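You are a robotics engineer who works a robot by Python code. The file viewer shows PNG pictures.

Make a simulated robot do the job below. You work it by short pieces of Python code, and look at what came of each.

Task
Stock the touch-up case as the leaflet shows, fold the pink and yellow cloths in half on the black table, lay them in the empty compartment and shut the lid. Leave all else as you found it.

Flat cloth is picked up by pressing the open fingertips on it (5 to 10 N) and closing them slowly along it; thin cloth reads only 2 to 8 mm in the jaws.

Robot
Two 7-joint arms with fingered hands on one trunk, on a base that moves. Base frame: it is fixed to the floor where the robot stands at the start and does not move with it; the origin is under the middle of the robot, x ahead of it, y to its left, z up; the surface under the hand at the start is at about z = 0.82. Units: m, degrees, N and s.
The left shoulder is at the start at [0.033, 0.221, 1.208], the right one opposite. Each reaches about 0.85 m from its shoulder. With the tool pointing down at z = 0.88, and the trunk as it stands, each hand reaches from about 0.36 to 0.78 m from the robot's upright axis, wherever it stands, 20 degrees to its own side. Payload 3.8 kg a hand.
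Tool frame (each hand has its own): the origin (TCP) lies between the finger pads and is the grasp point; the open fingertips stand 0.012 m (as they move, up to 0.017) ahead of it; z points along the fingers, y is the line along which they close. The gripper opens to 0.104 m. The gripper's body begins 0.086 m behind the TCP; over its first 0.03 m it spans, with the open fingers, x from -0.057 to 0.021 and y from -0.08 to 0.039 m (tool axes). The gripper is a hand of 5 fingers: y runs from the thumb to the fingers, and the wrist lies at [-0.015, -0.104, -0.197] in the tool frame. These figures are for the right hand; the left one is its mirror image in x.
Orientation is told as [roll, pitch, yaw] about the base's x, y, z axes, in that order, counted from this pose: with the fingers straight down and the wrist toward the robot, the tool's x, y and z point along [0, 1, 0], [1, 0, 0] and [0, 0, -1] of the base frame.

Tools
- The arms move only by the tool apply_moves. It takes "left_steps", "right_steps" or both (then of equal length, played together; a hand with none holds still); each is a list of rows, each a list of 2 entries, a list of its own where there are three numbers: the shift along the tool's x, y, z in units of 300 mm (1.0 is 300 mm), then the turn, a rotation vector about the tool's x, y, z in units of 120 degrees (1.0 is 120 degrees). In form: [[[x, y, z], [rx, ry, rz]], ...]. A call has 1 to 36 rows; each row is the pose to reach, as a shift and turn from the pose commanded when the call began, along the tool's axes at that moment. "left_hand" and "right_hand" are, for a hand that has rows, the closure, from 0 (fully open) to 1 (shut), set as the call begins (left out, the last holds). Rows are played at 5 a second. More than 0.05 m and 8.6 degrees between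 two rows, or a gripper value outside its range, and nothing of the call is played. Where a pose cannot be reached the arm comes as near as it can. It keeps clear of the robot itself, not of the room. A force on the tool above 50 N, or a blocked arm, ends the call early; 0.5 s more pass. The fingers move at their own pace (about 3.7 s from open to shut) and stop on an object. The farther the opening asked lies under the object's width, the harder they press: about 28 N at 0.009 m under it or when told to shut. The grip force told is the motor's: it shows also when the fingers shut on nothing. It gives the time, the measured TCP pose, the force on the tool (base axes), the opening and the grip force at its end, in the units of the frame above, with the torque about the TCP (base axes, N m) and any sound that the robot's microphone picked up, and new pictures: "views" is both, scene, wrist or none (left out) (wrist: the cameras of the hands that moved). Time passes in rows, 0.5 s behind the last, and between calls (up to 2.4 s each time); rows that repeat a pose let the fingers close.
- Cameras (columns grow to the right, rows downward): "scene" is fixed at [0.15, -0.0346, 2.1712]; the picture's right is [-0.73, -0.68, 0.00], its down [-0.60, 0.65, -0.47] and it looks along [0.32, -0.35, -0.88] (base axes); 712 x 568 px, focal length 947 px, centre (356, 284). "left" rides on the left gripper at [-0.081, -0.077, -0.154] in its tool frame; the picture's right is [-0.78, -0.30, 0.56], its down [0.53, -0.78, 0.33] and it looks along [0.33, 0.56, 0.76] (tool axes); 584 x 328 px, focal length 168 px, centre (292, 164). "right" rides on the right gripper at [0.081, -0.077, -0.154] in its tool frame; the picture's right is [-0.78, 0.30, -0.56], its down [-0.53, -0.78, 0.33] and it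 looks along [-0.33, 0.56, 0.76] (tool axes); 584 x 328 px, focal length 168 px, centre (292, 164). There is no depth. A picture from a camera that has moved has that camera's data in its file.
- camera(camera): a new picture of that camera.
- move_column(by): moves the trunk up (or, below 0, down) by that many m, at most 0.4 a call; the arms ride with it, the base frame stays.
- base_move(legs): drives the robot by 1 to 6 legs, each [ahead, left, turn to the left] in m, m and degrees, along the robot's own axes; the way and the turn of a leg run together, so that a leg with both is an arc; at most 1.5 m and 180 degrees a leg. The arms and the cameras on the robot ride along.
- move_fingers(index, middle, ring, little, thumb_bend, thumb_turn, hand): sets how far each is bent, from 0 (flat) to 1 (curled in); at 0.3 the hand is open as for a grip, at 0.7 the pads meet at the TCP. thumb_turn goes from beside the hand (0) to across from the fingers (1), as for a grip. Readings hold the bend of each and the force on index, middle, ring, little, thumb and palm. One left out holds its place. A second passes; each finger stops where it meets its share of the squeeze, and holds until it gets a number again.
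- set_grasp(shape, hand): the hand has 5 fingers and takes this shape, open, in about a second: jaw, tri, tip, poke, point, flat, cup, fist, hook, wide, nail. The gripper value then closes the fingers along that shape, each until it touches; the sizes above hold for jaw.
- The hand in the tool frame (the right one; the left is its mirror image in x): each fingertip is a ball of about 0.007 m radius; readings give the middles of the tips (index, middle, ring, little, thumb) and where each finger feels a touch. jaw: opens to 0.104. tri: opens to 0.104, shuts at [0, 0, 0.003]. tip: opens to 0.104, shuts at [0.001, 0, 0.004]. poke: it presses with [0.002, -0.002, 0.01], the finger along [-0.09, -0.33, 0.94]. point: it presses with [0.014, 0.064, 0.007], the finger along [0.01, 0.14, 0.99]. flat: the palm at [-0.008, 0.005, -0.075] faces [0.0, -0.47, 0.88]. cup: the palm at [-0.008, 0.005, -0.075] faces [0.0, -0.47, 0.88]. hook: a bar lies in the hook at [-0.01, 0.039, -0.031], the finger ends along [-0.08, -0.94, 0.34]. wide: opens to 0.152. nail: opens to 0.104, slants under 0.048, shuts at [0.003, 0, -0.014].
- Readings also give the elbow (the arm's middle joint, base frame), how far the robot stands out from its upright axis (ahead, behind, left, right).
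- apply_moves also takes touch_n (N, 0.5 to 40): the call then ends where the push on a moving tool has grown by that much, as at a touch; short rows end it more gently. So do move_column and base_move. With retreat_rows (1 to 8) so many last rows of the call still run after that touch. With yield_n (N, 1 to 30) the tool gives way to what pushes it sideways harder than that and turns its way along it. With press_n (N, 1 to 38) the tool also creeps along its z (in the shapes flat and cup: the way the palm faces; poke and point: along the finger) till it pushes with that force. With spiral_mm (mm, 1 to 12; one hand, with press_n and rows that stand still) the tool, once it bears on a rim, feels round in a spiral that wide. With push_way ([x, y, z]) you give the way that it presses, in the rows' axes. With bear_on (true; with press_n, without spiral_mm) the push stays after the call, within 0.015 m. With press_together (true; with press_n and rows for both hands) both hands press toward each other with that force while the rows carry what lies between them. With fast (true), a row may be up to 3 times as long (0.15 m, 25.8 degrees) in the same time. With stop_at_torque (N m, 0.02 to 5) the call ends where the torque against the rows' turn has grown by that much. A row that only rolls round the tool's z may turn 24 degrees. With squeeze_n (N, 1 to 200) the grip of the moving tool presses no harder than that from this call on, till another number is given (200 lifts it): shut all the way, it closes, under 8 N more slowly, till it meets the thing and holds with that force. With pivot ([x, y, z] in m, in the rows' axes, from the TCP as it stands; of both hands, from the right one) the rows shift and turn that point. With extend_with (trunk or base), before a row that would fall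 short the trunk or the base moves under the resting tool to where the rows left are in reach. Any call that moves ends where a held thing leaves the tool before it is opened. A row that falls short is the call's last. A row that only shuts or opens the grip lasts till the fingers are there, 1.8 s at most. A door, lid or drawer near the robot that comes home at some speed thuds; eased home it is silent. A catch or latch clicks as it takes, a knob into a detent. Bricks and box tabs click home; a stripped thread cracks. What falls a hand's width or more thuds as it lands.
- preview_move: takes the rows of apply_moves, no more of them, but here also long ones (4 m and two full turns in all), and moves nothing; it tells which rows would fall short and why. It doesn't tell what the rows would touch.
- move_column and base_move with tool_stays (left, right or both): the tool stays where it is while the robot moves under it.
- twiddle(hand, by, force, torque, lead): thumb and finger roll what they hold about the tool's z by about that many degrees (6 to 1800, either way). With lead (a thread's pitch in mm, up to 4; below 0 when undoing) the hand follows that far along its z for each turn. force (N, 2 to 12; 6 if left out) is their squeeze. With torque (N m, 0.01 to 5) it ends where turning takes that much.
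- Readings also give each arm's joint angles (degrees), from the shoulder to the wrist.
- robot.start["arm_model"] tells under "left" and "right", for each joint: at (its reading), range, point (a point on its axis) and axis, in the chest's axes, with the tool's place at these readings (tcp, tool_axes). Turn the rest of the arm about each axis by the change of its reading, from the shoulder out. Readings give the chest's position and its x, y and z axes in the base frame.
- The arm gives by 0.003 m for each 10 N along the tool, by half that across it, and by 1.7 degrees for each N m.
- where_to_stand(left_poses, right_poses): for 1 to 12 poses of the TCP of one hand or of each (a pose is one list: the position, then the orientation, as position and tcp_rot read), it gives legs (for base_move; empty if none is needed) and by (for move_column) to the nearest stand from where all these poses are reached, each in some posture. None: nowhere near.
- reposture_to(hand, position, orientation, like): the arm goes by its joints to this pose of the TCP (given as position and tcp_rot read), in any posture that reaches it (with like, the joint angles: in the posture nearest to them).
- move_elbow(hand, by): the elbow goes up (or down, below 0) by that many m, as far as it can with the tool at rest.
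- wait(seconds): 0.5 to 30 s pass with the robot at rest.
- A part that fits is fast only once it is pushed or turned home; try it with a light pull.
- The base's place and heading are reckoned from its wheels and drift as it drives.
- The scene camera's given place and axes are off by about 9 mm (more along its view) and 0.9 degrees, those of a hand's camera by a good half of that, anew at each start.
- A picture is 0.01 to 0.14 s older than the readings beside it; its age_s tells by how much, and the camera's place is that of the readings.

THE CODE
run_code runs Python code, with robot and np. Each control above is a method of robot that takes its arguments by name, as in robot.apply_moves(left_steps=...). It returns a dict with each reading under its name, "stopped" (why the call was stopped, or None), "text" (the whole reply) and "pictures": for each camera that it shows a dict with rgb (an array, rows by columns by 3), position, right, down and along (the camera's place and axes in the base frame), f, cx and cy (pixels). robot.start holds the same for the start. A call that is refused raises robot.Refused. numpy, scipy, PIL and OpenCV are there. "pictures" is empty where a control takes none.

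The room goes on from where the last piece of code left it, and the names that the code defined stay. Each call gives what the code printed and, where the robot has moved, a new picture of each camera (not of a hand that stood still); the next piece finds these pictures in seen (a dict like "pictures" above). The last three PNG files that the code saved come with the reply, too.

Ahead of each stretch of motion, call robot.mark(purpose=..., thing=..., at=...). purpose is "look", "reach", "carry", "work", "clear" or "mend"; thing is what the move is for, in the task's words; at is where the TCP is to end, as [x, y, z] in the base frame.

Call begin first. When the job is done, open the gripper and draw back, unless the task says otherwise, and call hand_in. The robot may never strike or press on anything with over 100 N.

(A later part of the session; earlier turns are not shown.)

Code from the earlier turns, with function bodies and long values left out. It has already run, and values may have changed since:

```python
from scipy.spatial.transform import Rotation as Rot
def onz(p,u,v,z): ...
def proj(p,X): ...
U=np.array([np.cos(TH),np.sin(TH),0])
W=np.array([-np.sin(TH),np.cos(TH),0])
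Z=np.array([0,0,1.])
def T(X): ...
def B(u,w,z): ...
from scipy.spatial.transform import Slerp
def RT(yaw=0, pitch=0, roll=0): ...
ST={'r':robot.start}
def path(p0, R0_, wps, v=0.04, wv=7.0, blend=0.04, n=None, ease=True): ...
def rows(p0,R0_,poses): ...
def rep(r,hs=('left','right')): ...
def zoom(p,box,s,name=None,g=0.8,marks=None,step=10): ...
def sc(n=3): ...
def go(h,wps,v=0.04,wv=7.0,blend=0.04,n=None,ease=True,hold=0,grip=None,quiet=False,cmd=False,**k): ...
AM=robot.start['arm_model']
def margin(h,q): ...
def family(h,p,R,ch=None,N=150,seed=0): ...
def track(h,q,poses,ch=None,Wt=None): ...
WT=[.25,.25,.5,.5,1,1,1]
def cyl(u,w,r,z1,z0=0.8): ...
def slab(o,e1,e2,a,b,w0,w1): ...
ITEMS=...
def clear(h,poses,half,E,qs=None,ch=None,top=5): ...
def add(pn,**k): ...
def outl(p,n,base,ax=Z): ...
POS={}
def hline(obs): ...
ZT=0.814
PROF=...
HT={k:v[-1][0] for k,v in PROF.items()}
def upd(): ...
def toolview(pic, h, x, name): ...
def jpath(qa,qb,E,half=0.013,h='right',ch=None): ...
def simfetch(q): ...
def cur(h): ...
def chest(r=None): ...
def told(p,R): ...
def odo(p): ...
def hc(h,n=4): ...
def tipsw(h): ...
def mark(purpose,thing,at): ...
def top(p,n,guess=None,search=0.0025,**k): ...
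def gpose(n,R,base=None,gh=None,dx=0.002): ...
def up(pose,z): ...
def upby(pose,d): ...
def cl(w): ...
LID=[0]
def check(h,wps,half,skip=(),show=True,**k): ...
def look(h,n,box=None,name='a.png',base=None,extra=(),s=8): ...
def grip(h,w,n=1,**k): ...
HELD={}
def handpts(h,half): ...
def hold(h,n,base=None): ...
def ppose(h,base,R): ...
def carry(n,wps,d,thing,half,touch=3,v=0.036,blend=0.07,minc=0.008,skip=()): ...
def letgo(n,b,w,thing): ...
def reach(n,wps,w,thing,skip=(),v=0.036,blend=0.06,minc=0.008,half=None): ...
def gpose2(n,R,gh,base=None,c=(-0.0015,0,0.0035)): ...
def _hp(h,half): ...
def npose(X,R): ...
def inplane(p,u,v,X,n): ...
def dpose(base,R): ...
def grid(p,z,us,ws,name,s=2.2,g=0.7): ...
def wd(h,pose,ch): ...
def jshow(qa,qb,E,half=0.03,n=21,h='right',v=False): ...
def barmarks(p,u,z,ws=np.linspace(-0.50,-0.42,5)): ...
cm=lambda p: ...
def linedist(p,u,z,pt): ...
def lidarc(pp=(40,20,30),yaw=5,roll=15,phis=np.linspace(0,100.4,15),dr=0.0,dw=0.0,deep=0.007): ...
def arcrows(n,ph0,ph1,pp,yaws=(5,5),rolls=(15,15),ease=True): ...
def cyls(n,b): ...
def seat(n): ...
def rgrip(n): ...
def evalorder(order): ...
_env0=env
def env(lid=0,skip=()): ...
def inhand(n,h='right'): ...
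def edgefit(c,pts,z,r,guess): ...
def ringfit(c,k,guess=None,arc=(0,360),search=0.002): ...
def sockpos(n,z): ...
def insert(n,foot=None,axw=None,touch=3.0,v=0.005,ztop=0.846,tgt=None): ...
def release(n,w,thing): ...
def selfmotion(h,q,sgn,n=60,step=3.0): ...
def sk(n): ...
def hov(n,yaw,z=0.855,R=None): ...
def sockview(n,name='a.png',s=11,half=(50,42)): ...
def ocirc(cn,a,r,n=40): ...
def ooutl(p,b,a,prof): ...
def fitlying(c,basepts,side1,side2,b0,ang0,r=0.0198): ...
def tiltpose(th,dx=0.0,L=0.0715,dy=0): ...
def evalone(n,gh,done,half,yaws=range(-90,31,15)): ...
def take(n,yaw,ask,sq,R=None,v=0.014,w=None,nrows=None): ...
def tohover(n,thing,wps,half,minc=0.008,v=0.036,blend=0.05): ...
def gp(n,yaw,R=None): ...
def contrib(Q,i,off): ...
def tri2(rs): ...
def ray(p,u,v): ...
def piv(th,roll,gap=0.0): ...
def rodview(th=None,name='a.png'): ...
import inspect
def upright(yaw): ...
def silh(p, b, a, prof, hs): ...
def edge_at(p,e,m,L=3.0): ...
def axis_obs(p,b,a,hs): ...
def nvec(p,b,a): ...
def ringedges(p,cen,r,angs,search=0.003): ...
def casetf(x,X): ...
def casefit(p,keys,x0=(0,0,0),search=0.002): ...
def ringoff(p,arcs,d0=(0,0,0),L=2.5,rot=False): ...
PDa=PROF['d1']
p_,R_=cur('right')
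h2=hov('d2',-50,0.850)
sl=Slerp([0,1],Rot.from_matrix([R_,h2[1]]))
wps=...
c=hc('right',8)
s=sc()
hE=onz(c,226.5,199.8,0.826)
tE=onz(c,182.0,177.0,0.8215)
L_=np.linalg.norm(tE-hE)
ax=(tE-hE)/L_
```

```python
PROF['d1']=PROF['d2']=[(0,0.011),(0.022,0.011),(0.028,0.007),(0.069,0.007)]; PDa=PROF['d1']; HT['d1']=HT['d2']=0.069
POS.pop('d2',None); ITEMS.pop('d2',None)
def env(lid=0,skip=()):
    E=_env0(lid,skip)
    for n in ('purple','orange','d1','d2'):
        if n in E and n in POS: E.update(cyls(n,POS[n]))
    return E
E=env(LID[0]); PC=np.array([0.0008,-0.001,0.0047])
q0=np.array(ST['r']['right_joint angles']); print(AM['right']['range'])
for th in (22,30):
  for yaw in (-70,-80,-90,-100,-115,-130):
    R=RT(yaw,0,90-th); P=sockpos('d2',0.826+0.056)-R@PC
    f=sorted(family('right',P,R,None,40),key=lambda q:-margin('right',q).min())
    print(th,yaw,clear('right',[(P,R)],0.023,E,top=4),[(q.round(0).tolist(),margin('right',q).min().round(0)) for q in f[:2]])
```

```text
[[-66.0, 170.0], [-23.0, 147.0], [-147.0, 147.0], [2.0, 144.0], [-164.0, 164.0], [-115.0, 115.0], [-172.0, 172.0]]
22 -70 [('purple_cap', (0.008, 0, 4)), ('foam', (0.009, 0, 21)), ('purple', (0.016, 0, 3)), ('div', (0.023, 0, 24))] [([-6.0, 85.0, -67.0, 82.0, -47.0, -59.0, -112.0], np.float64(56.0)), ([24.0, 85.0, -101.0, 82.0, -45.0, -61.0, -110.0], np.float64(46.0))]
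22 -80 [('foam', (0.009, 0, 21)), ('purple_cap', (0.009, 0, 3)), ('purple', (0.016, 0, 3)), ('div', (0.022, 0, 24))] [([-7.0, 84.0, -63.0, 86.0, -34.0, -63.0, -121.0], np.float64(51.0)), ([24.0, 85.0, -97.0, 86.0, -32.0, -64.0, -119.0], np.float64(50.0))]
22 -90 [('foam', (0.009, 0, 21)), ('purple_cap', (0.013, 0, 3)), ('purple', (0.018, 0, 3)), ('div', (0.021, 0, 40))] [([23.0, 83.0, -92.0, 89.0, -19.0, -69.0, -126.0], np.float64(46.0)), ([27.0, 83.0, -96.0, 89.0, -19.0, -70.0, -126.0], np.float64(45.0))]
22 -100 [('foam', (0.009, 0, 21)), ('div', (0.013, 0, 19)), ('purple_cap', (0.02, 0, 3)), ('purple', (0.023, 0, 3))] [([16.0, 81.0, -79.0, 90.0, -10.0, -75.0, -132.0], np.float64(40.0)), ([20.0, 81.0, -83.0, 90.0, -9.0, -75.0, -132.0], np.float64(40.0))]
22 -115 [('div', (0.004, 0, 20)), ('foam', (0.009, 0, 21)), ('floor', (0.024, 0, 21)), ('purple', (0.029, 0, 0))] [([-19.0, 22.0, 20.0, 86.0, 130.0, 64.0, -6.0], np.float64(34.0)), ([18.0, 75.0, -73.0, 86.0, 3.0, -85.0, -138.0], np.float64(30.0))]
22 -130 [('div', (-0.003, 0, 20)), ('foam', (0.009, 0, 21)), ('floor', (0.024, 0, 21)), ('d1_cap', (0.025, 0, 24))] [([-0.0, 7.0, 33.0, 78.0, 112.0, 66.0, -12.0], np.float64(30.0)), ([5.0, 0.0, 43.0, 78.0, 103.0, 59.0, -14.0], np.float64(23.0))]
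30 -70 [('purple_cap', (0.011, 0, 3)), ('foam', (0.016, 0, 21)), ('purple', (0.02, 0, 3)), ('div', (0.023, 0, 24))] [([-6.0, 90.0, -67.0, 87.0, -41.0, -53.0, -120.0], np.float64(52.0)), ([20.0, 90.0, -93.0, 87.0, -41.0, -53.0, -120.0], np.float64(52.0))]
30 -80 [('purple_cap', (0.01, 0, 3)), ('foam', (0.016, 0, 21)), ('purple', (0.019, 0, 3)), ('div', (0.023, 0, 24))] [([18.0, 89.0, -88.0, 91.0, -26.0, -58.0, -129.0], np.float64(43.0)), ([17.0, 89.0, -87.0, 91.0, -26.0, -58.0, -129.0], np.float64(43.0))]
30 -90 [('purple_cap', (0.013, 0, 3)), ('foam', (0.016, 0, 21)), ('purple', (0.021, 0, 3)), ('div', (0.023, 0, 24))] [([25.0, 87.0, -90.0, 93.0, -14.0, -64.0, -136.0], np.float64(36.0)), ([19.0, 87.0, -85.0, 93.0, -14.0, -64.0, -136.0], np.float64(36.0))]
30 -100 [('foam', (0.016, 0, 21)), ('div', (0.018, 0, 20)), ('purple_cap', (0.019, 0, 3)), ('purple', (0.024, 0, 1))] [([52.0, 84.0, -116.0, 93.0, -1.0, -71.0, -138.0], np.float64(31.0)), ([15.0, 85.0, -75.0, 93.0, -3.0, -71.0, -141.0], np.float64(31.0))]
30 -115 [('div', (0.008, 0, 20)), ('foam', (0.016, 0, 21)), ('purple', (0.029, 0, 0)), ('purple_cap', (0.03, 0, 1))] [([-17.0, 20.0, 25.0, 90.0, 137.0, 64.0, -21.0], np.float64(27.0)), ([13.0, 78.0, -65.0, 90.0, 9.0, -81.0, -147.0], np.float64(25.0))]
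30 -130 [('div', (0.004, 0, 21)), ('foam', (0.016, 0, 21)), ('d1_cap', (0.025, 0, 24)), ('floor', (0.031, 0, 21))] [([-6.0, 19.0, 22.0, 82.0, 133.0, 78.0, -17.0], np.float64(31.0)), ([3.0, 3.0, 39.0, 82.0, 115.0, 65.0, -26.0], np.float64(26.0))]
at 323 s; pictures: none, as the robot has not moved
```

```python
def lyingpose(hE,ax,h,roll):
    yaw=np.degrees(np.arctan2(ax@W,ax@U))-90; R=RT(yaw,0,roll); return (hE+ax*h-R@PC,R)
p_,R_=cur('right'); POSr=POS['red'].copy(); E=env(LID[0]); E['red']=cyl(0.6315,0.113,0.017,0.865)
for roll in (0,8,15):
    for h in (0.04,0.045,0.05):
        g=lyingpose(hE,ax,h,roll); print(roll,h,clear('right',[g],0.014,E,top=3))
g=lyingpose(hE,ax,0.043,5)
ps=path(p_,R_,[upby(g,0.03),g]); o=track('right',q0,ps,Wt=WT); qg=o[-1][0]; print(qg.round(0),o[-1][1],wd('right',g,None))
for psi in (-14,10,30,50):
    R1=RT(psi,0,5); R2=RT(psi,0,-25); P1=B(0.49,-0.39,0.832)
    ps=path(*g,[upby(g,0.07),(B(0.52,-0.3,0.90),R1),(P1+Z*0.05,R1),(P1,R1),(P1,R2)]); o=track('right',qg,ps,Wt=WT); q2=o[-1][0]
    print('psi',psi,q2.round(0),round(max(e for a,e in o),4),min(margin('right',a).min() for a,e in o).round(0),clear('right',ps[-5:],0.014,E,top=3))
    Rf=RT(-95,0,65); Pf=sockpos('d2',0.826+0.056)-Rf@PC
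    for name,mid in (('slerp',None),('rollfirst',RT(psi-10,0,45)),('m2',RT(-30,0,50)),('yawfirst',RT(-70,0,0))):
        if mid is None: mid=Slerp([0,1],Rot.from_matrix([R2,Rf]))(0.5).as_matrix()
        ps=path(P1,R2,[(P1+Z*0.04,R2),(B(0.50,-0.42,0.92),mid),(Pf+Z*0.04,Rf),(Pf,Rf)],wv=5); o=track('right',q2,ps,Wt=WT)
        print('    ',name,len(ps),o[-1][0].round(0),round(max(e for a,e in o),4),min(margin('right',a).min() for a,e in o).round(0),'maxstep',np.abs(np.diff([a for a,e in o],axis=0)).max().round(0),clear('right',ps[4:-3],0.008,E,[a for a,e in o][4:-3],top=2))
```

```text
0 0.04 [('table', (0.002, 0, 24)), ('red', (0.009, 0, 3)), ('white', (0.051, 0, 22))]
0 0.045 [('table', (0.002, 0, 24)), ('red', (0.004, 0, 3)), ('white', (0.055, 0, 22))]
0 0.05 [('red', (-0.001, 0, 3)), ('table', (0.001, 0, 24)), ('leaflet', (0.058, 0, 30))]
8 0.04 [('table', (0.002, 0, 24)), ('red', (0.013, 0, 3)), ('white', (0.043, 0, 38))]
8 0.045 [('table', (0.002, 0, 24)), ('red', (0.008, 0, 3)), ('white', (0.046, 0, 38))]
8 0.05 [('table', (0.001, 0, 24)), ('red', (0.003, 0, 3)), ('white', (0.05, 0, 38))]
15 0.04 [('table', (0.002, 0, 24)), ('red', (0.016, 0, 1)), ('white', (0.033, 0, 38))]
15 0.045 [('table', (0.002, 0, 24)), ('red', (0.011, 0, 1)), ('white', (0.037, 0, 38))]
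15 0.05 [('table', (0.001, 0, 24)), ('red', (0.006, 0, 1)), ('white', (0.041, 0, 38))]
[ 48.  22. -71.  66.  15. -67.  94.] 0.00015653564312283024 0.5538407916464939
psi -14 [ 30.  83. -78. 100.  17. -59.  88.] 0.0002 32.0 [('floor', (-0.003, 1, 0)), ('table', (0.006, 4, 0)), ('div', (0.029, 0, 21))]
     slerp 27 [ 133.  147. -147.   98.  -29.  -36.  171.] 0.0674 0.0 maxstep 36.0 [('purple_cap', (0.037, 19, 3)), ('floor', (0.04, 0, 24))]
     rollfirst 33 [ 137.  147. -147.   98.  -23.  -38.  160.] 0.0611 0.0 maxstep 28.0 [('purple_cap', (0.033, 25, 3)), ('floor', (0.037, 0, 24))]
     m2 33 [ 137.  147. -147.   98.  -23.  -38.  160.] 0.0611 0.0 maxstep 24.0 [('purple_cap', (0.033, 25, 3)), ('floor', (0.036, 0, 24))]
     yawfirst 31 [ 133.  147. -147.   98.  -30.  -35.  171.] 0.0748 0.0 maxstep 36.0 [('purple_cap', (0.035, 23, 3)), ('div', (0.04, 23, 20))]
psi 10 [  75.   90. -129.  103.   -0.  -41.   86.] 0.0003 18.0 [('floor', (-0.003, 1, 0)), ('table', (0.006, 4, 0)), ('div', (0.033, 0, 21))]
     slerp 30 [ 137.  147. -147.   98.  -23.  -38.  161.] 0.0612 0.0 maxstep 17.0 [('purple_cap', (0.036, 22, 3)), ('floor', (0.037, 0, 24))]
     rollfirst 38 [ 138.  147. -147.   98.  158.   39.  -21.] 0.0611 0.0 maxstep 62.0 [('purple_cap', (0.031, 30, 3)), ('floor', (0.037, 0, 24))]
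     m2 35 [ 137.  147. -147.   98.  -23.  -38.  160.] 0.0611 0.0 maxstep 22.0 [('floor', (0.033, 0, 24)), ('purple_cap', (0.033, 27, 3))]
     yawfirst 35 [ 133.  147. -147.   98.  -30.  -36.  171.] 0.0792 0.0 maxstep 14.0 [('floor', (0.034, 0, 24)), ('purple_cap', (0.035, 27, 3))]
psi 30 [  70.   94. -126.  100.  158.   24.  -91.] 0.0003 2.0 [('floor', (-0.003, 1, 0)), ('table', (0.006, 4, 0)), ('div', (0.038, 0, 20))]
     slerp 33 [-33.  76. -23.  91. 161.  68.  37.] 0.0252 0.0 maxstep 114.0 [('floor', (0.035, 0, 24)), ('purple_cap', (0.035, 25, 3))]
     rollfirst 42 [ 138.  147. -147.   98.  158.   39.  -21.] 0.0611 0.0 maxstep 32.0 [('purple_cap', (0.031, 34, 3)), ('d1_cap', (0.034, 12, 38))]
     m2 36 [  54.   86. -125.   92.  162.   68.   57.] 0.0366 0.0 maxstep 27.0 [('floor', (0.032, 0, 24)), ('purple_cap', (0.034, 28, 3))]
     yawfirst 39 [-39.  72. -13.  91. 158.  66.  33.] 0.0732 0.0 maxstep 102.0 [('floor', (0.031, 0, 24)), ('purple_cap', (0.035, 31, 3))]
psi 50 [  73.   95. -130.   94.   94.   11.  -43.] 0.0208 0.0 [('floor', (-0.003, 1, 0)), ('table', (0.006, 4, 0)), ('div', (0.044, 0, 26))]
     slerp 36 [-38.  72. -14.  91. 158.  66.  33.] 0.0003 0.0 maxstep 126.0 [('floor', (0.033, 0, 24)), ('purple_cap', (0.035, 28, 3))]
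     rollfirst 46 [-38.  73. -14.  91. 158.  66.  34.] 0.0222 0.0 maxstep 83.0 [('purple_cap', (0.027, 27, 38)), ('d1_cap', (0.031, 13, 38))]
     m2 39 [-24.  80. -35.  91. 163.  69.  41.] 0.0331 1.0 maxstep 60.0 [('floor', (0.029, 0, 24)), ('purple_cap', (0.033, 31, 3))]
     yawfirst 43 [-38.  72. -14.  91. 158.  66.  33.] 0.0765 0.0 maxstep 104.0 [('floor', (0.029, 0, 24)), ('purple_cap', (0.035, 35, 3))]
at 323 s; pictures: none, as the robot has not moved
```

```python
def summ(name,ps,q,half,E,cut=(0,None)):
    o=track('right',q,ps,Wt=WT); Q=[a for a,e in o]
    print('   ',name,len(ps),Q[-1].round(0),'err',round(max(e for a,e in o),4),'marg',min(margin('right',a).min() for a in Q).round(0),'step',np.abs(np.diff([q]+Q,axis=0)).max().round(0),clear('right',ps[cut[0]:cut[1]],half,{k:v for k,v in E.items() if k not in('floor','table')},Q[cut[0]:cut[1]],top=2))
    return Q[-1]
def yawpath(y0,y1,r0,r1,n): return [RT(y0+(y1-y0)*t,0,r0+(r1-r0)*t) for t in np.linspace(0,1,n+1)[1:]]
for psi1,Pp in ((-120,(0.47,-0.385)),(-135,(0.47,-0.385)),(-150,(0.47,-0.385)),(60,(0.47,-0.385)),(80,(0.47,-0.385))):
    print(psi1); psi=psi1+180 if psi1<0 else psi1-180
    R1=RT(psi1,0,5); P1=B(*Pp,0.836); Rs=yawpath(-14,psi1,5,5,3)
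    ps=path(*g,[upby(g,0.07),(B(0.54,-0.1,0.905),Rs[0]),(B(0.49,-0.3,0.90),Rs[1]),(P1+Z*0.04,R1),(P1,R1)]); q1=summ('down',ps,qg,0.014,E,(3,None))
    R2=RT(psi,0,24); Rs=yawpath(psi1,psi,5,24,3)
    ps=path(P1,R1,[(P1+Z*0.03,R1),(P1+Z*0.04,Rs[0]),(P1+Z*0.04,Rs[1]),(P1+Z*0.03,R2),(P1,R2)]); q2=summ('regr',ps,q1,0.017,E)
    Rf=RT(23,0,-68); Pf=sockpos('d2',0.826+0.053)-Rf@PC; sl=Slerp([0,1],Rot.from_matrix([R2,Rf]))
    ps=path(P1,R2,[(P1+Z*0.04,R2),(B(0.48,-0.40,0.905),sl(0.45).as_matrix()),(B(0.505,-0.45,0.92),sl(0.9).as_matrix()),(Pf+Z*0.04,Rf),(Pf,Rf)],wv=5); summ('ins',ps,q2,0.008,E)
```

```text
-120
    down 20 [ 28.  72. -61.  85.  56. -91. 163.] err 0.0002 marg 9.0 step 6.0 [('green', (0.017, 7, 24)), ('white', (0.031, 1, 0))]
    regr 30 [  67.   65. -147.   38.   21.   73.   74.] err 0.0003 marg 0.0 step 37.0 [('div', (0.037, 29, 27)), ('foam', (0.046, 29, 26))]
    ins 24 [ 131.  131. -144.   96. -164.   25.  168.] err 0.1141 marg 0.0 step 18.0 [('d1_cap', (0.023, 23, 0)), ('div', (0.026, 23, 1))]
-135
    down 23 [ 28.  68. -57.  77.  61. -96. 169.] err 0.0002 marg 2.0 step 5.0 [('green', (0.018, 9, 24)), ('white', (0.03, 2, 0))]
    regr 30 [  74.   73. -147.   52.   21.   60.   79.] err 0.0003 marg 0.0 step 35.0 [('div', (0.032, 29, 18)), ('foam', (0.042, 29, 19))]
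    ins 23 [  82.  109. -118.   87. -125.    6.  161.] err 0.1822 marg 1.0 step 21.0 [('d1_cap', (0.023, 22, 0)), ('div', (0.026, 22, 1))]
-150
    down 25 [  15.   55.  -25.   69.   49. -108.  170.] err 0.0003 marg 0.0 step 12.0 [('green', (0.018, 10, 24)), ('white', (0.031, 2, 0))]
    regr 30 [  80.   82. -147.   64.   23.   46.   83.] err 0.0003 marg 0.0 step 32.0 [('div', (0.024, 29, 19)), ('foam', (0.034, 29, 20))]
    ins 23 [-13.  84. -46.  93. -29. -63.  71.] err 0.0003 marg 2.0 step 68.0 [('d1_cap', (0.023, 22, 0)), ('div', (0.026, 22, 1))]
60
    down 19 [  90.   90. -140.   75.  164.  -39. -103.] err 0.0151 marg 0.0 step 46.0 [('green', (0.018, 6, 24)), ('white', (0.031, 2, 0))]
    regr 30 [-46. 112. -40. 107. 164.  33.  73.] err 0.2234 marg 0.0 step 30.0 [('div', (0.041, 29, 3)), ('cL', (0.047, 29, 27))]
    ins 35 [ -18.   83.  -41.   93.  151.   62. -109.] err 0.2301 marg 0.0 step 94.0 [('d1_cap', (0.023, 34, 0)), ('div', (0.026, 34, 1))]
80
    down 20 [  36.   81.  -82.   59.  155.  -59. -114.] err 0.0003 marg 9.0 step 40.0 [('green', (0.018, 6, 24)), ('yellow', (0.032, 3, 24))]
    regr 30 [  4.  86. -77. 105. 164.  61.  37.] err 0.16 marg 0.0 step 46.0 [('div', (0.033, 29, 3)), ('foam', (0.043, 29, 3))]
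    ins 33 [ -41.   56.    6.   93.  138.   48. -134.] err 0.1629 marg 0.0 step 70.0 [('d1_cap', (0.023, 32, 0)), ('div', (0.026, 32, 1))]
at 323 s; pictures: none, as the robot has not moved
```

```python
def summ2(ps,q,half,E):
    o=track('right',q,ps,Wt=WT); Q=[a for a,e in o]
    c_=clear('right',ps,half,{k:v for k,v in E.items() if k not in('floor','table')},Q,top=1)[0]
    return Q[-1],'%d %s e%.3f m%d s%d %s %.3f'%(len(ps),Q[-1].round(0).astype(int).tolist(),max(e for a,e in o),min(margin('right',a).min() for a in Q),np.abs(np.diff([q]+Q,axis=0)).max(),c_[0],c_[1][0])
for Pp in ((0.60,-0.15,0.822),(0.59,-0.20,0.822),(0.52,-0.37,0.832),(0.47,-0.37,0.832),(0.39,-0.12,0.824)):
  for psi1 in (60,75,90,105):
    psi=psi1-180; R1=RT(psi1,0,0); P1=B(*Pp)-R1@PC; Rs=yawpath(-14,psi1,5,0,3); g0=upby(g,0.075)
    ps=path(*g0,[(g0[0]*0.6+(P1+Z*0.07)*0.4,Rs[0]),(g0[0]*0.2+(P1+Z*0.07)*0.8,Rs[1]),(P1+Z*0.06,R1),(P1,R1)]); q1,t1=summ2(ps,qg,0.014,E)
    R2=RT(psi,0,23); Rs=yawpath(psi1,psi,0,23,3)
    ps=path(P1,R1,[(P1+Z*0.05,R1),(P1+Z*0.06,Rs[0]),(P1+Z*0.06,Rs[1]),(P1+Z*0.04,R2),(P1,R2)]); q2,t2=summ2(ps,q1,0.017,E)
    Rf=RT(23,0,-68); Pf=sockpos('d2',0.826+0.053)-Rf@PC; sl=Slerp([0,1],Rot.from_matrix([R2,Rf]))
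    ps=path(P1,R2,[(P1+Z*0.07,R2),(B(0.50,-0.36,0.925),sl(0.45).as_matrix()),(B(0.505,-0.45,0.92),sl(0.9).as_matrix()),(Pf+Z*0.04,Rf),(Pf,Rf)],wv=6); q3,t3=summ2(ps,q2,0.008,E)
    print(Pp[:2],psi1,'|',t1,'|',t2,'|',t3)
```

```text
(0.6, -0.15) 60 | 15 [41, 58, -66, 65, 109, -34, -55] e0.000 m39 s17 leaflet 0.018 | 31 [49, 22, -60, 41, 25, -99, 170] e0.000 m1 s16 leaflet 0.018 | 31 [47, 85, -110, 93, -26, -65, 76] e0.000 m0 s7 d1_cap 0.023
(0.6, -0.15) 75 | 17 [44, 53, -63, 55, 115, -48, -77] e0.000 m39 s17 lidL 0.009 | 31 [45, 30, -63, 59, 22, -97, 164] e0.000 m7 s16 lidL 0.012 | 29 [28, 85, -90, 93, -27, -64, 75] e0.000 m4 s5 d1_cap 0.023
(0.6, -0.15) 90 | 19 [48, 46, -62, 41, 115, -62, -94] e0.000 m39 s16 lidL -0.011 | 31 [41, 38, -65, 71, 19, -91, 157] e0.000 m14 s16 lidL -0.010 | 28 [26, 85, -88, 93, -27, -64, 75] e0.000 m12 s5 green 0.018
(0.6, -0.15) 105 | 21 [58, 29, -61, 9, 110, -78, -118] e0.001 m6 s16 lidL -0.014 | 31 [54, 8, -71, 11, 19, -64, 138] e0.158 m6 s63 lidL -0.040 | 26 [26, 29, -121, 5, -9, -59, 98] e0.213 m2 s19 green -0.048
(0.59, -0.2) 60 | 15 [39, 64, -66, 66, 119, -35, -65] e0.000 m39 s20 lidL 0.023 | 31 [45, 32, -62, 54, 29, -100, 172] e0.000 m0 s18 green -0.002 | 31 [38, 85, -101, 93, -26, -65, 76] e0.000 m0 s5 green 0.007
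(0.59, -0.2) 75 | 17 [41, 58, -64, 55, 122, -49, -83] e0.000 m39 s19 lidL 0.008 | 31 [42, 40, -64, 67, 25, -96, 165] e0.000 m6 s18 green -0.003 | 29 [29, 85, -92, 93, -26, -65, 75] e0.000 m6 s5 green 0.007
(0.59, -0.2) 90 | 19 [45, 51, -62, 42, 120, -63, -99] e0.000 m39 s18 lidL -0.013 | 31 [39, 47, -66, 77, 21, -89, 159] e0.000 m13 s19 lidL -0.011 | 28 [27, 85, -89, 93, -27, -64, 75] e0.000 m13 s4 green 0.013
(0.59, -0.2) 105 | 21 [53, 39, -61, 19, 113, -79, -118] e0.000 m17 s18 lidL -0.040 | 31 [36, 53, -67, 85, 17, -80, 151] e0.000 m20 s20 lidL -0.038 | 26 [25, 85, -87, 93, -27, -64, 75] e0.000 m21 s4 green 0.018
(0.52, -0.37) 60 | 17 [35, 82, -80, 66, 160, -40, -102] e0.000 m4 s33 green 0.025 | 31 [-66, 147, -28, 89, 164, -15, 121] e0.143 m0 s28 cL 0.035 | 31 [-65, 95, -1, 96, -25, -66, 79] e0.139 m0 s29 d1_cap 0.023
(0.52, -0.37) 75 | 18 [35, 77, -75, 56, 152, -54, -110] e0.000 m12 s31 green 0.026 | 31 [-66, 147, -30, 94, 164, -1, 110] e0.133 m0 s23 cL 0.034 | 29 [-12, 84, -47, 93, 151, 63, -109] e0.201 m0 s84 d1_cap 0.023
(0.52, -0.37) 90 | 19 [37, 70, -71, 46, 142, -68, -118] e0.000 m20 s30 green 0.028 | 31 [-65, 144, -30, 99, 164, 15, 92] e0.120 m0 s23 cL 0.035 | 28 [-33, 79, -22, 93, 148, 60, -113] e0.166 m0 s63 d1_cap 0.023
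(0.52, -0.37) 105 | 21 [41, 62, -67, 33, 130, -81, -129] e0.000 m25 s26 green 0.029 | 31 [-62, 140, -30, 103, 164, 27, 73] e0.097 m0 s21 cL 0.037 | 26 [76, 83, -143, 93, 157, 67, -100] e0.131 m0 s84 d1_cap 0.023
(0.47, -0.37) 60 | 17 [86, 92, -136, 80, 164, -32, -106] e0.007 m0 s43 green 0.021 | 31 [-2, 59, -25, 95, 24, -99, 172] e0.000 m0 s71 cL 0.035 | 31 [0, 85, -60, 93, -28, -63, 73] e0.000 m0 s6 d1_cap 0.023
(0.47, -0.37) 75 | 18 [37, 86, -86, 71, 161, -46, -115] e0.000 m2 s35 green 0.021 | 31 [-66, 147, -32, 102, 164, 8, 110] e0.132 m0 s29 cL 0.034 | 29 [-12, 84, -47, 93, 151, 63, -109] e0.200 m0 s84 d1_cap 0.023
(0.47, -0.37) 90 | 19 [36, 81, -80, 64, 152, -58, -121] e0.000 m12 s36 green 0.020 | 31 [-47, 119, -38, 112, 164, 40, 56] e0.148 m0 s23 cL 0.035 | 28 [-36, 77, -17, 93, 147, 59, -115] e0.169 m0 s84 d1_cap 0.023
(0.47, -0.37) 105 | 21 [36, 76, -76, 57, 141, -69, -128] e0.000 m19 s29 green 0.020 | 31 [-64, 143, -32, 110, 164, 34, 76] e0.089 m0 s39 cL 0.037 | 26 [76, 83, -143, 93, 157, 67, -100] e0.131 m0 s77 d1_cap 0.023
(0.39, -0.12) 60 | 15 [33, 80, -82, 114, 34, -15, 27] e0.000 m19 s16 yellow 0.027 | 31 [1, 20, -28, 96, -10, -115, 172] e0.057 m0 s16 yellow 0.033 | 31 [-28, 23, 28, 93, -44, -26, 8] e0.076 m0 s34 d1_cap 0.023
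(0.39, -0.12) 75 | 17 [36, 79, -82, 110, 86, -16, -34] e0.000 m22 s19 yellow 0.021 | 31 [-6, 8, -21, 102, -33, -113, 149] e0.035 m0 s26 yellow 0.025 | 29 [-33, 32, 21, 93, -46, -32, 21] e0.000 m0 s8 d1_cap 0.023
(0.39, -0.12) 90 | 19 [37, 77, -81, 105, 108, -26, -67] e0.000 m26 s17 yellow 0.018 | 31 [13, 41, -57, 109, 4, -114, 172] e0.008 m0 s22 yellow 0.020 | 28 [40, 85, -104, 93, -26, -65, 76] e0.022 m0 s13 d1_cap 0.023
(0.39, -0.12) 105 | 21 [38, 74, -79, 100, 113, -39, -83] e0.000 m29 s16 yellow 0.019 | 31 [22, 50, -73, 114, 6, -105, 171] e0.000 m0 s22 yellow 0.021 | 26 [18, 85, -80, 93, -27, -64, 74] e0.000 m1 s6 d1_cap 0.023
at 323 s; pictures: none, as the robot has not moved
```

```python
for u_,w_ in ((0.59,-0.12),(0.59,-0.135),(0.60,-0.13),(0.585,-0.15)):
  for psi1 in (68,75,82):
    Pp=(u_,w_,0.822)
    psi=psi1-180; R1=RT(psi1,0,0); P1=B(*Pp)-R1@PC; Rs=yawpath(-14,psi1,5,0,3); g0=upby(g,0.075)
    ps=path(*g0,[(g0[0]*0.6+(P1+Z*0.07)*0.4,Rs[0]),(g0[0]*0.2+(P1+Z*0.07)*0.8,Rs[1]),(P1+Z*0.06,R1),(P1,R1)]); q1,t1=summ2(ps,qg,0.014,E)
    R2=RT(psi,0,23); Rs=yawpath(psi1,psi,0,23,3); P2=B(*Pp)-R1@np.array([-0.010,0,0])*-1-R2@PC
    ps=path(P1,R1,[(P1+Z*0.05,R1),(P1+Z*0.06,Rs[0]),(P2+Z*0.06,Rs[1]),(P2+Z*0.04,R2),(P2,R2)]); q2,t2=summ2(ps,q1,0.017,E)
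    print(Pp[:2],psi1,'|',t1,'|',t2,T(P2),clear('right',[(P2,R2)],0.017,E,[q2],top=3))
grid(s,ZT,[0.5,0.55,0.6,0.65],[0.1,0,-0.1,-0.15,-0.2],'a.png',s=2.0)
```

```text
(0.59, -0.12) 68 | 16 [43, 55, -66, 65, 109, -38, -61] e0.000 m39 s16 white 0.022 | 31 [47, 23, -61, 49, 22, -99, 168] e0.000 m4 s16 yellow 0.014 [ 0.5965 -0.1237  0.826 ] [('table', (0.0, 0, 24)), ('yellow', (0.014, 0, 38)), ('white', (0.026, 0, 27))]
(0.59, -0.12) 75 | 17 [44, 53, -65, 60, 112, -44, -71] e0.000 m39 s16 white 0.022 | 31 [45, 26, -63, 56, 21, -98, 165] e0.000 m7 s15 yellow 0.019 [ 0.5969 -0.1229  0.826 ] [('table', (0.0, 0, 24)), ('yellow', (0.019, 0, 38)), ('white', (0.028, 0, 27))]
(0.59, -0.12) 82 | 18 [45, 50, -64, 55, 113, -51, -80] e0.000 m39 s16 white 0.022 | 31 [44, 30, -64, 62, 19, -96, 162] e0.000 m10 s15 yellow 0.021 [ 0.5972 -0.122   0.826 ] [('table', (0.0, 0, 24)), ('yellow', (0.021, 0, 39)), ('green', (0.031, 0, 38))]
(0.59, -0.135) 68 | 16 [42, 56, -66, 64, 111, -39, -63] e0.000 m39 s17 white 0.023 | 31 [46, 25, -62, 51, 23, -99, 168] e0.000 m4 s16 yellow 0.023 [ 0.5965 -0.1387  0.826 ] [('table', (0.0, 0, 24)), ('yellow', (0.023, 0, 39)), ('green', (0.03, 0, 38))]
(0.59, -0.135) 75 | 17 [43, 54, -65, 60, 114, -45, -73] e0.000 m39 s16 white 0.023 | 31 [45, 29, -63, 58, 22, -98, 165] e0.000 m7 s16 green 0.024 [ 0.5969 -0.1379  0.826 ] [('table', (0.0, 0, 24)), ('green', (0.024, 0, 38)), ('yellow', (0.025, 0, 39))]
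(0.59, -0.135) 82 | 18 [44, 51, -64, 54, 115, -51, -82] e0.000 m39 s16 lidL 0.015 | 31 [43, 32, -64, 64, 20, -96, 162] e0.000 m10 s16 lidL 0.017 [ 0.5972 -0.137   0.826 ] [('table', (0.0, 0, 24)), ('green', (0.019, 0, 38)), ('yellow', (0.027, 0, 39))]
(0.6, -0.13) 68 | 16 [43, 54, -65, 61, 111, -40, -64] e0.000 m39 s16 leaflet 0.018 | 31 [48, 23, -61, 46, 22, -97, 166] e0.000 m5 s15 leaflet 0.018 [ 0.6065 -0.1337  0.826 ] [('table', (0.0, 0, 24)), ('yellow', (0.027, 0, 38)), ('white', (0.033, 0, 27))]
(0.6, -0.13) 75 | 17 [44, 51, -64, 56, 113, -47, -74] e0.000 m39 s16 leaflet 0.019 | 31 [46, 27, -62, 54, 21, -96, 163] e0.000 m8 s15 leaflet 0.019 [ 0.6069 -0.1329  0.826 ] [('table', (0.0, 0, 24)), ('yellow', (0.029, 0, 39)), ('green', (0.034, 0, 38))]
(0.6, -0.13) 82 | 18 [46, 48, -63, 50, 114, -53, -83] e0.000 m39 s16 lidL 0.012 | 31 [44, 30, -64, 60, 19, -94, 160] e0.000 m11 s15 lidL 0.014 [ 0.6072 -0.132   0.826 ] [('table', (0.0, 0, 24)), ('green', (0.03, 0, 38)), ('yellow', (0.031, 0, 39))]
(0.585, -0.15) 68 | 16 [41, 59, -66, 65, 114, -39, -65] e0.000 m39 s17 white 0.024 | 31 [45, 29, -62, 56, 24, -100, 169] e0.000 m3 s16 green 0.015 [ 0.5915 -0.1537  0.826 ] [('table', (0.0, 0, 24)), ('green', (0.015, 0, 38)), ('yellow', (0.027, 0, 39))]
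(0.585, -0.15) 75 | 17 [42, 56, -65, 61, 116, -45, -75] e0.000 m39 s17 lidL 0.023 | 31 [43, 32, -63, 62, 23, -98, 166] e0.000 m6 s16 green 0.010 [ 0.5919 -0.1529  0.826 ] [('table', (0.0, 0, 24)), ('green', (0.01, 0, 38)), ('yellow', (0.03, 0, 39))]
(0.585, -0.15) 82 | 18 [43, 54, -64, 56, 117, -51, -83] e0.000 m39 s17 lidL 0.011 | 31 [42, 35, -64, 67, 21, -95, 162] e0.000 m9 s16 green 0.006 [ 0.5922 -0.152   0.826 ] [('table', (0.0, 0, 24)), ('green', (0.006, 0, 38)), ('yellow', (0.032, 0, 40))]
at 323 s; pictures: a.png
```

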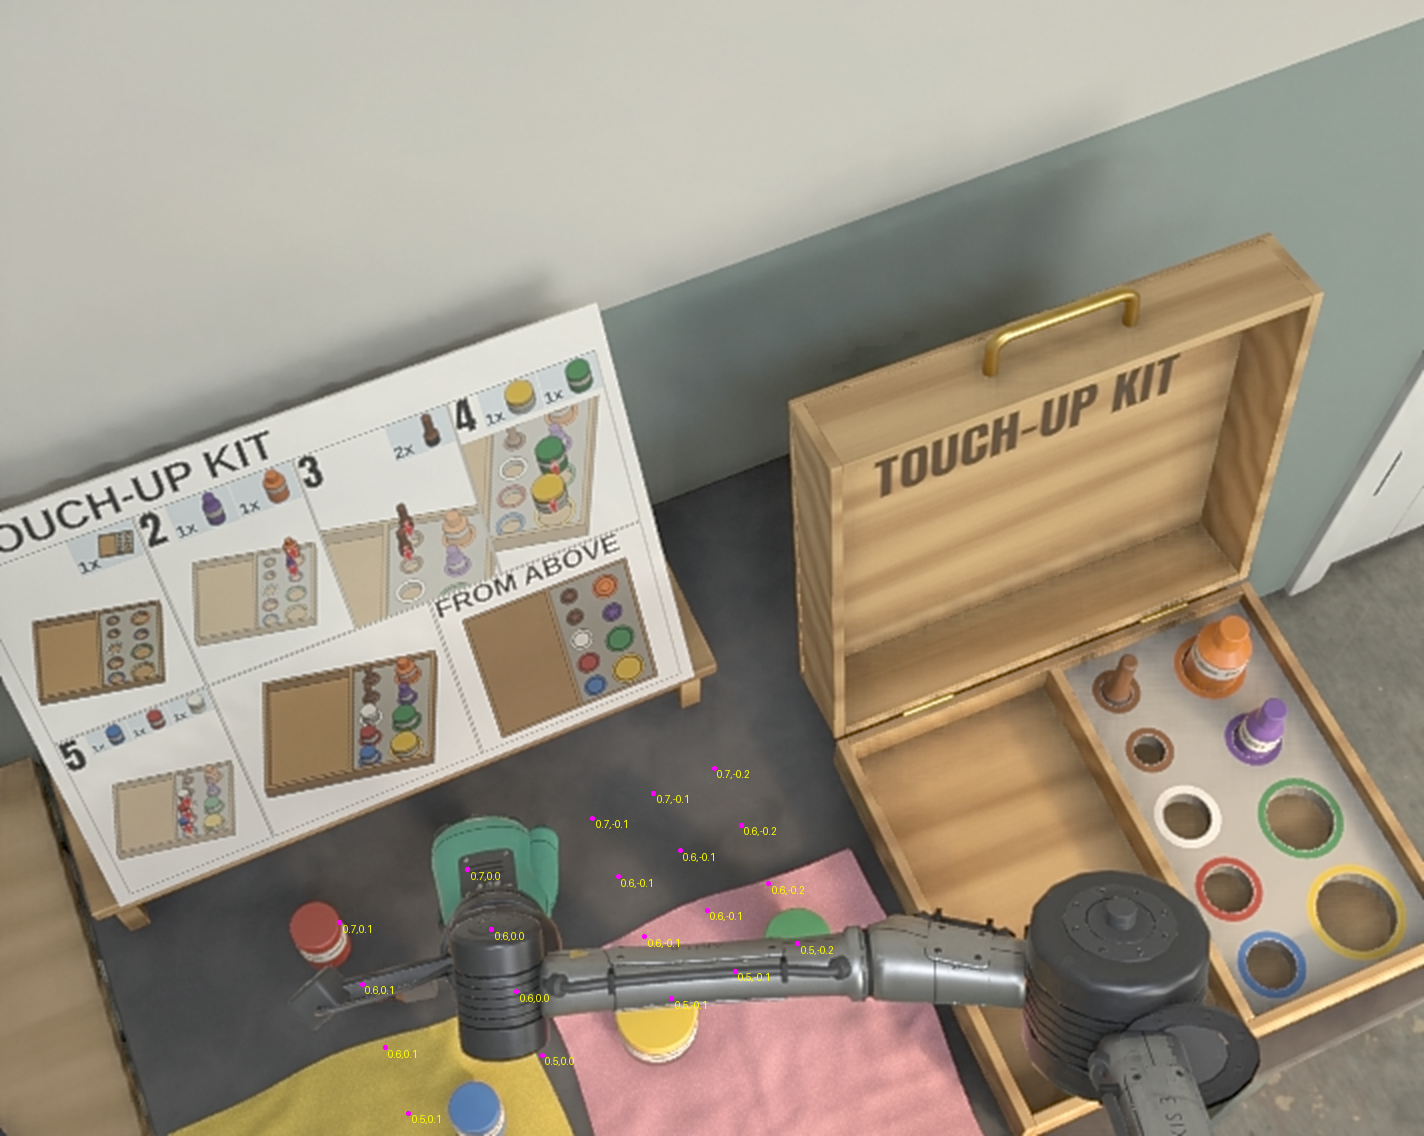

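```python
E=env(LID[0]); E['red']=cyl(0.6315,0.113,0.017,0.865)
g=lyingpose(hE,ax,0.044,8); print(T(g[0]))
wps=[(g[0]+B(-0.006,-0.012,0.06),g[1]),upby(g,0.022)]
ps=path(*cur('right'),wps,v=0.025); print(clear('right',ps,0.015,E,top=3))
ok,cc=check('right',wps,0.015,v=0.025)
if ok:
    mark('mend','second brown dauber',g[0])
    r=go('right',wps,v=0.025,grip=cl(0.029))
    c=hc('right',8); print(r['right_fingertips'])
    zoom(c,(225,140,330,240),11,'a.png',g=0.5,step=5,marks=ooutl(c,hE,ax,PDa)+outl(c,'red',B(0.6315,0.113,0.815))+list(proj(c,tipsw('right'))))
```

```text
[0.5836 0.0905 0.8277]
[('red', (0.01, 7, 1)), ('table', (0.024, 7, 24)), ('white', (0.054, 7, 22))]
8 rows ['every row is in reach'] [('red', (0.012, 7, 1)), ('table', (0.024, 7, 24)), ('white', (0.054, 7, 22)), ('shelf', (0.056, 5, 3))] q [ 48.  26. -70.  72.  16. -68.  95.] minmarg 32.0 q6 83.0
t 324.6 stopped: None
right T [0.5833 0.0938 0.8491] rpy [7.9, 0.0, -37.2] F [0.5, -0.1, 0.3] w 0.0282 g 0.0 elbow [ 0.3151 -0.1999  1.1221] q [45.3, 24.9, -65.5, 72.0, 13.1, -68.5, 92.4] ff [0.0, 0.0, 0.0, 0.0, 0.0, 0.1]
    right joints allow a turn about the tool's z of: [60.0, -60.0]
    robot x, y, heading: [0.0002, 0.0111, -0.2]
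    chest position: [-0.0297, 0.0128, 1.3109]
[[-0.0005, 0.0202, 0.0036], [-0.0074, -0.0046, -0.0479], [-0.0247, -0.0059, -0.0556], [-0.0357, -0.0087, -0.0625], [0.0002, -0.0223, 0.0024]]
at 325 s; pictures: scene, right, a.png
```

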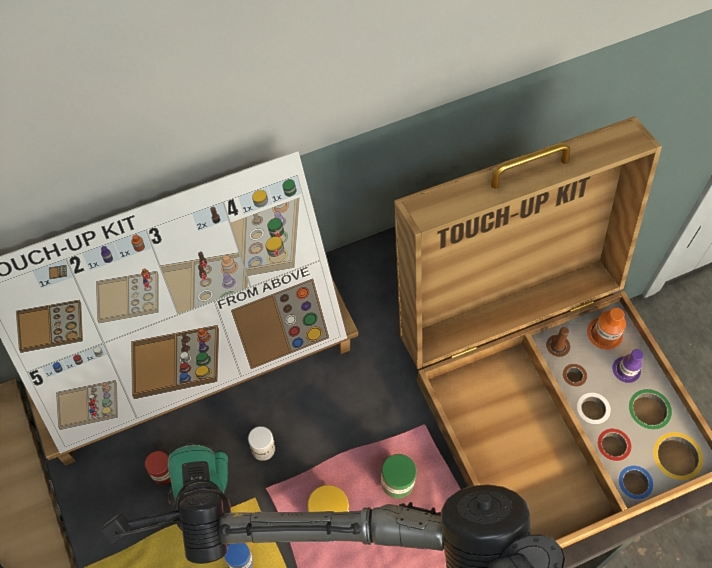

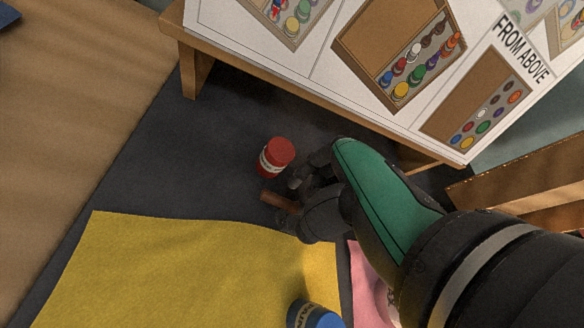

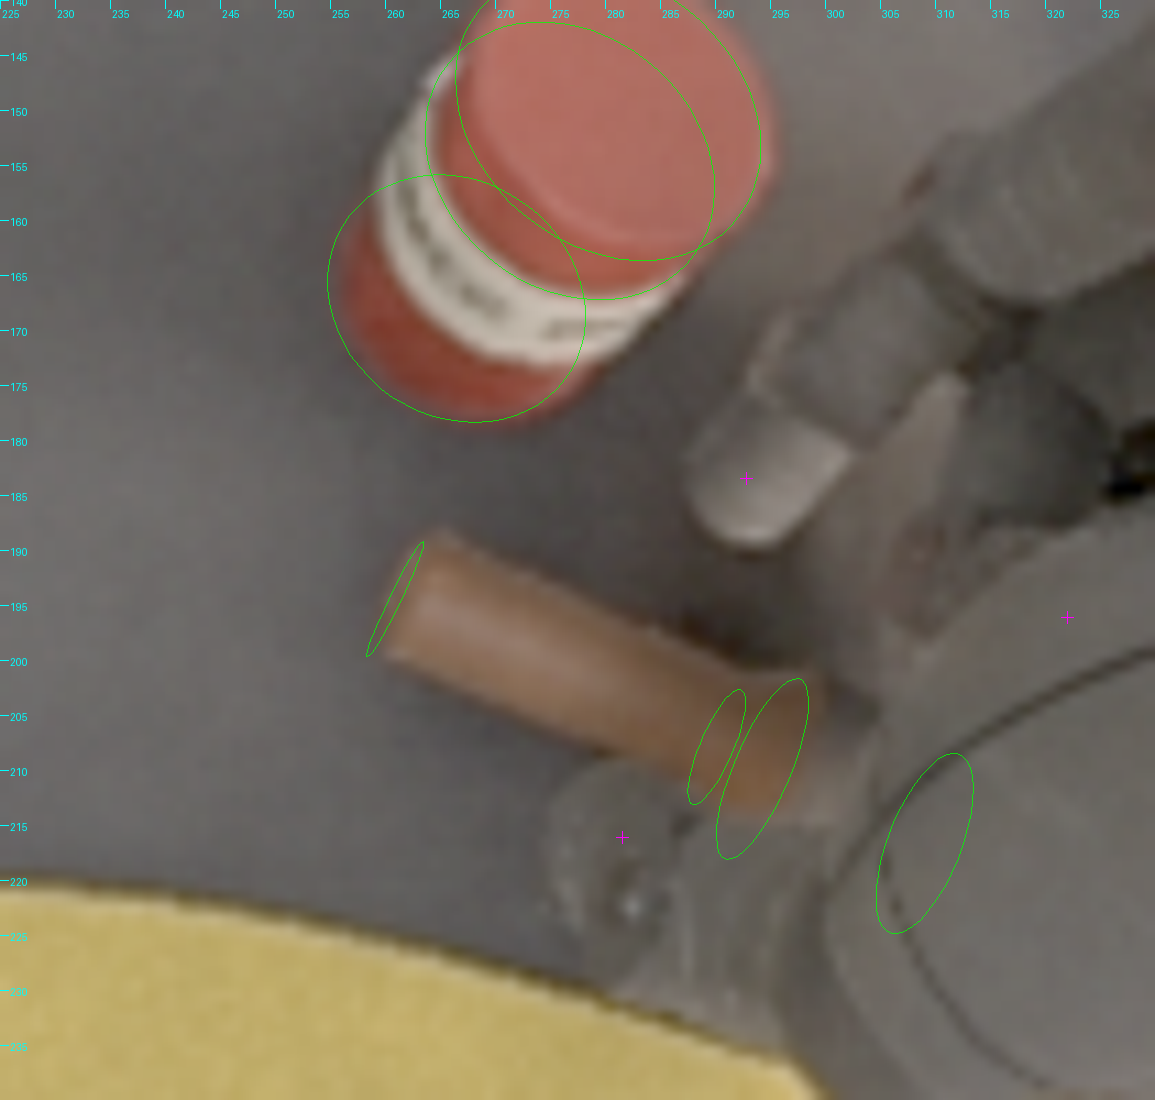

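```python
t2=onz(c,262.3,194.0,0.8218); dl=t2-(hE+ax*0.069); dl[2]=0; print(T(dl))
hE=hE+dl; g=lyingpose(hE,ax,0.044,8)
p_,R_=cur('right')
ps=path(p_,R_,[upby(g,0.003)],v=0.005,ease=False)+path(*upby(g,0.003),[upby(g,-0.003)],v=0.002,ease=False)
r=robot.apply_moves(right_steps=rows(p_,R_,ps),right_hand=cl(0.025),touch_n=2.0); ST['r']=r; rep(r,('right',)); print(r.get('right_touch'),T(g[0]))
```

```text
[ 0.0008 -0.0016  0.    ]
t 326.8 stopped: stopped in row 8 (right hand): the force on the tool changed by as much as was asked; the commanded pose now lies on the row's line, as far along as the tool got
right T [0.5845 0.0932 0.8282] rpy [8.0, 0.0, -37.1] F [0.4, -0.3, 1.4] w 0.0232 g 0.1 elbow [ 0.3132 -0.193   1.1191] q [45.4, 23.5, -67.4, 67.9, 12.7, -65.2, 93.7] ff [0.0, 0.0, 0.0, 0.0, 1.0, 0.1]
    right joints allow a turn about the tool's z of: [50.0, -60.0]
    robot x, y, heading: [0.0002, 0.0111, -0.2]
    chest position: [-0.0299, 0.0126, 1.3104]
    stopped in row 8 (right hand): the force on the tool changed by as much as was asked; the commanded pose now lies on the row's line, as far along as the tool got
[None, None, None, None, [-0.0063, -0.0215, 0.0114]] [0.5844 0.089  0.8277]
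at 327 s; pictures: scene, right
```

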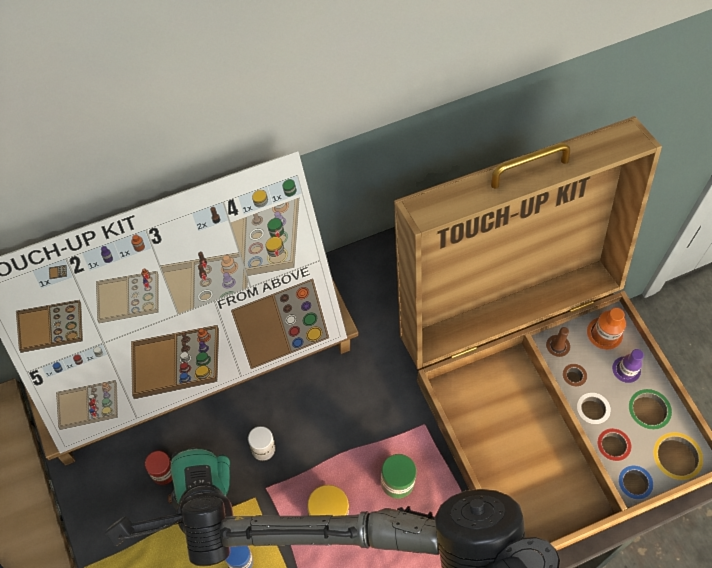

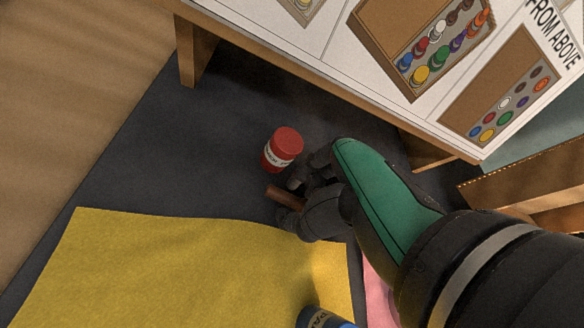

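```python
p_,R_=cur('right')
r=robot.apply_moves(right_steps=rows(p_,R_,[(p_+Z*0.0007,R_)]*3),right_hand=1.0,squeeze_n=4); ST['r']=r; rep(r,('right',)); print(r.get('right_touch'),r['right_fingertips'])
c=hc('right',8)
zoom(c,(240,160,330,235),12,'a.png',g=0.5,step=5,marks=ooutl(c,hE,ax,PDa)+list(proj(c,tipsw('right'))))
```

```text
t 328.2 stopped: None
right T [0.5842 0.0924 0.8287] rpy [8.0, 0.0, -37.1] F [0.3, 0.1, 0.3] w 0.0105 g 3.8 elbow [ 0.3131 -0.1952  1.119 ] q [45.3, 23.8, -67.4, 68.3, 12.7, -65.4, 93.8] ff [3.7, 0.0, 0.1, 0.0, 3.7, 0.0]
    right joints allow a turn about the tool's z of: [50.0, -60.0]
    robot x, y, heading: [0.0002, 0.0111, -0.2]
    chest position: [-0.0298, 0.0126, 1.3104]
[[0.0008, 0.0064, 0.0047], None, None, None, [-0.0005, -0.0079, 0.0026]] [[0.0017, 0.0106, 0.0043], [-0.0077, -0.0039, -0.0529], [-0.0249, -0.0069, -0.0609], [-0.0364, -0.0068, -0.0663], [-0.0001, -0.0139, 0.0026]]
at 328 s; pictures: scene, right, a.png
```

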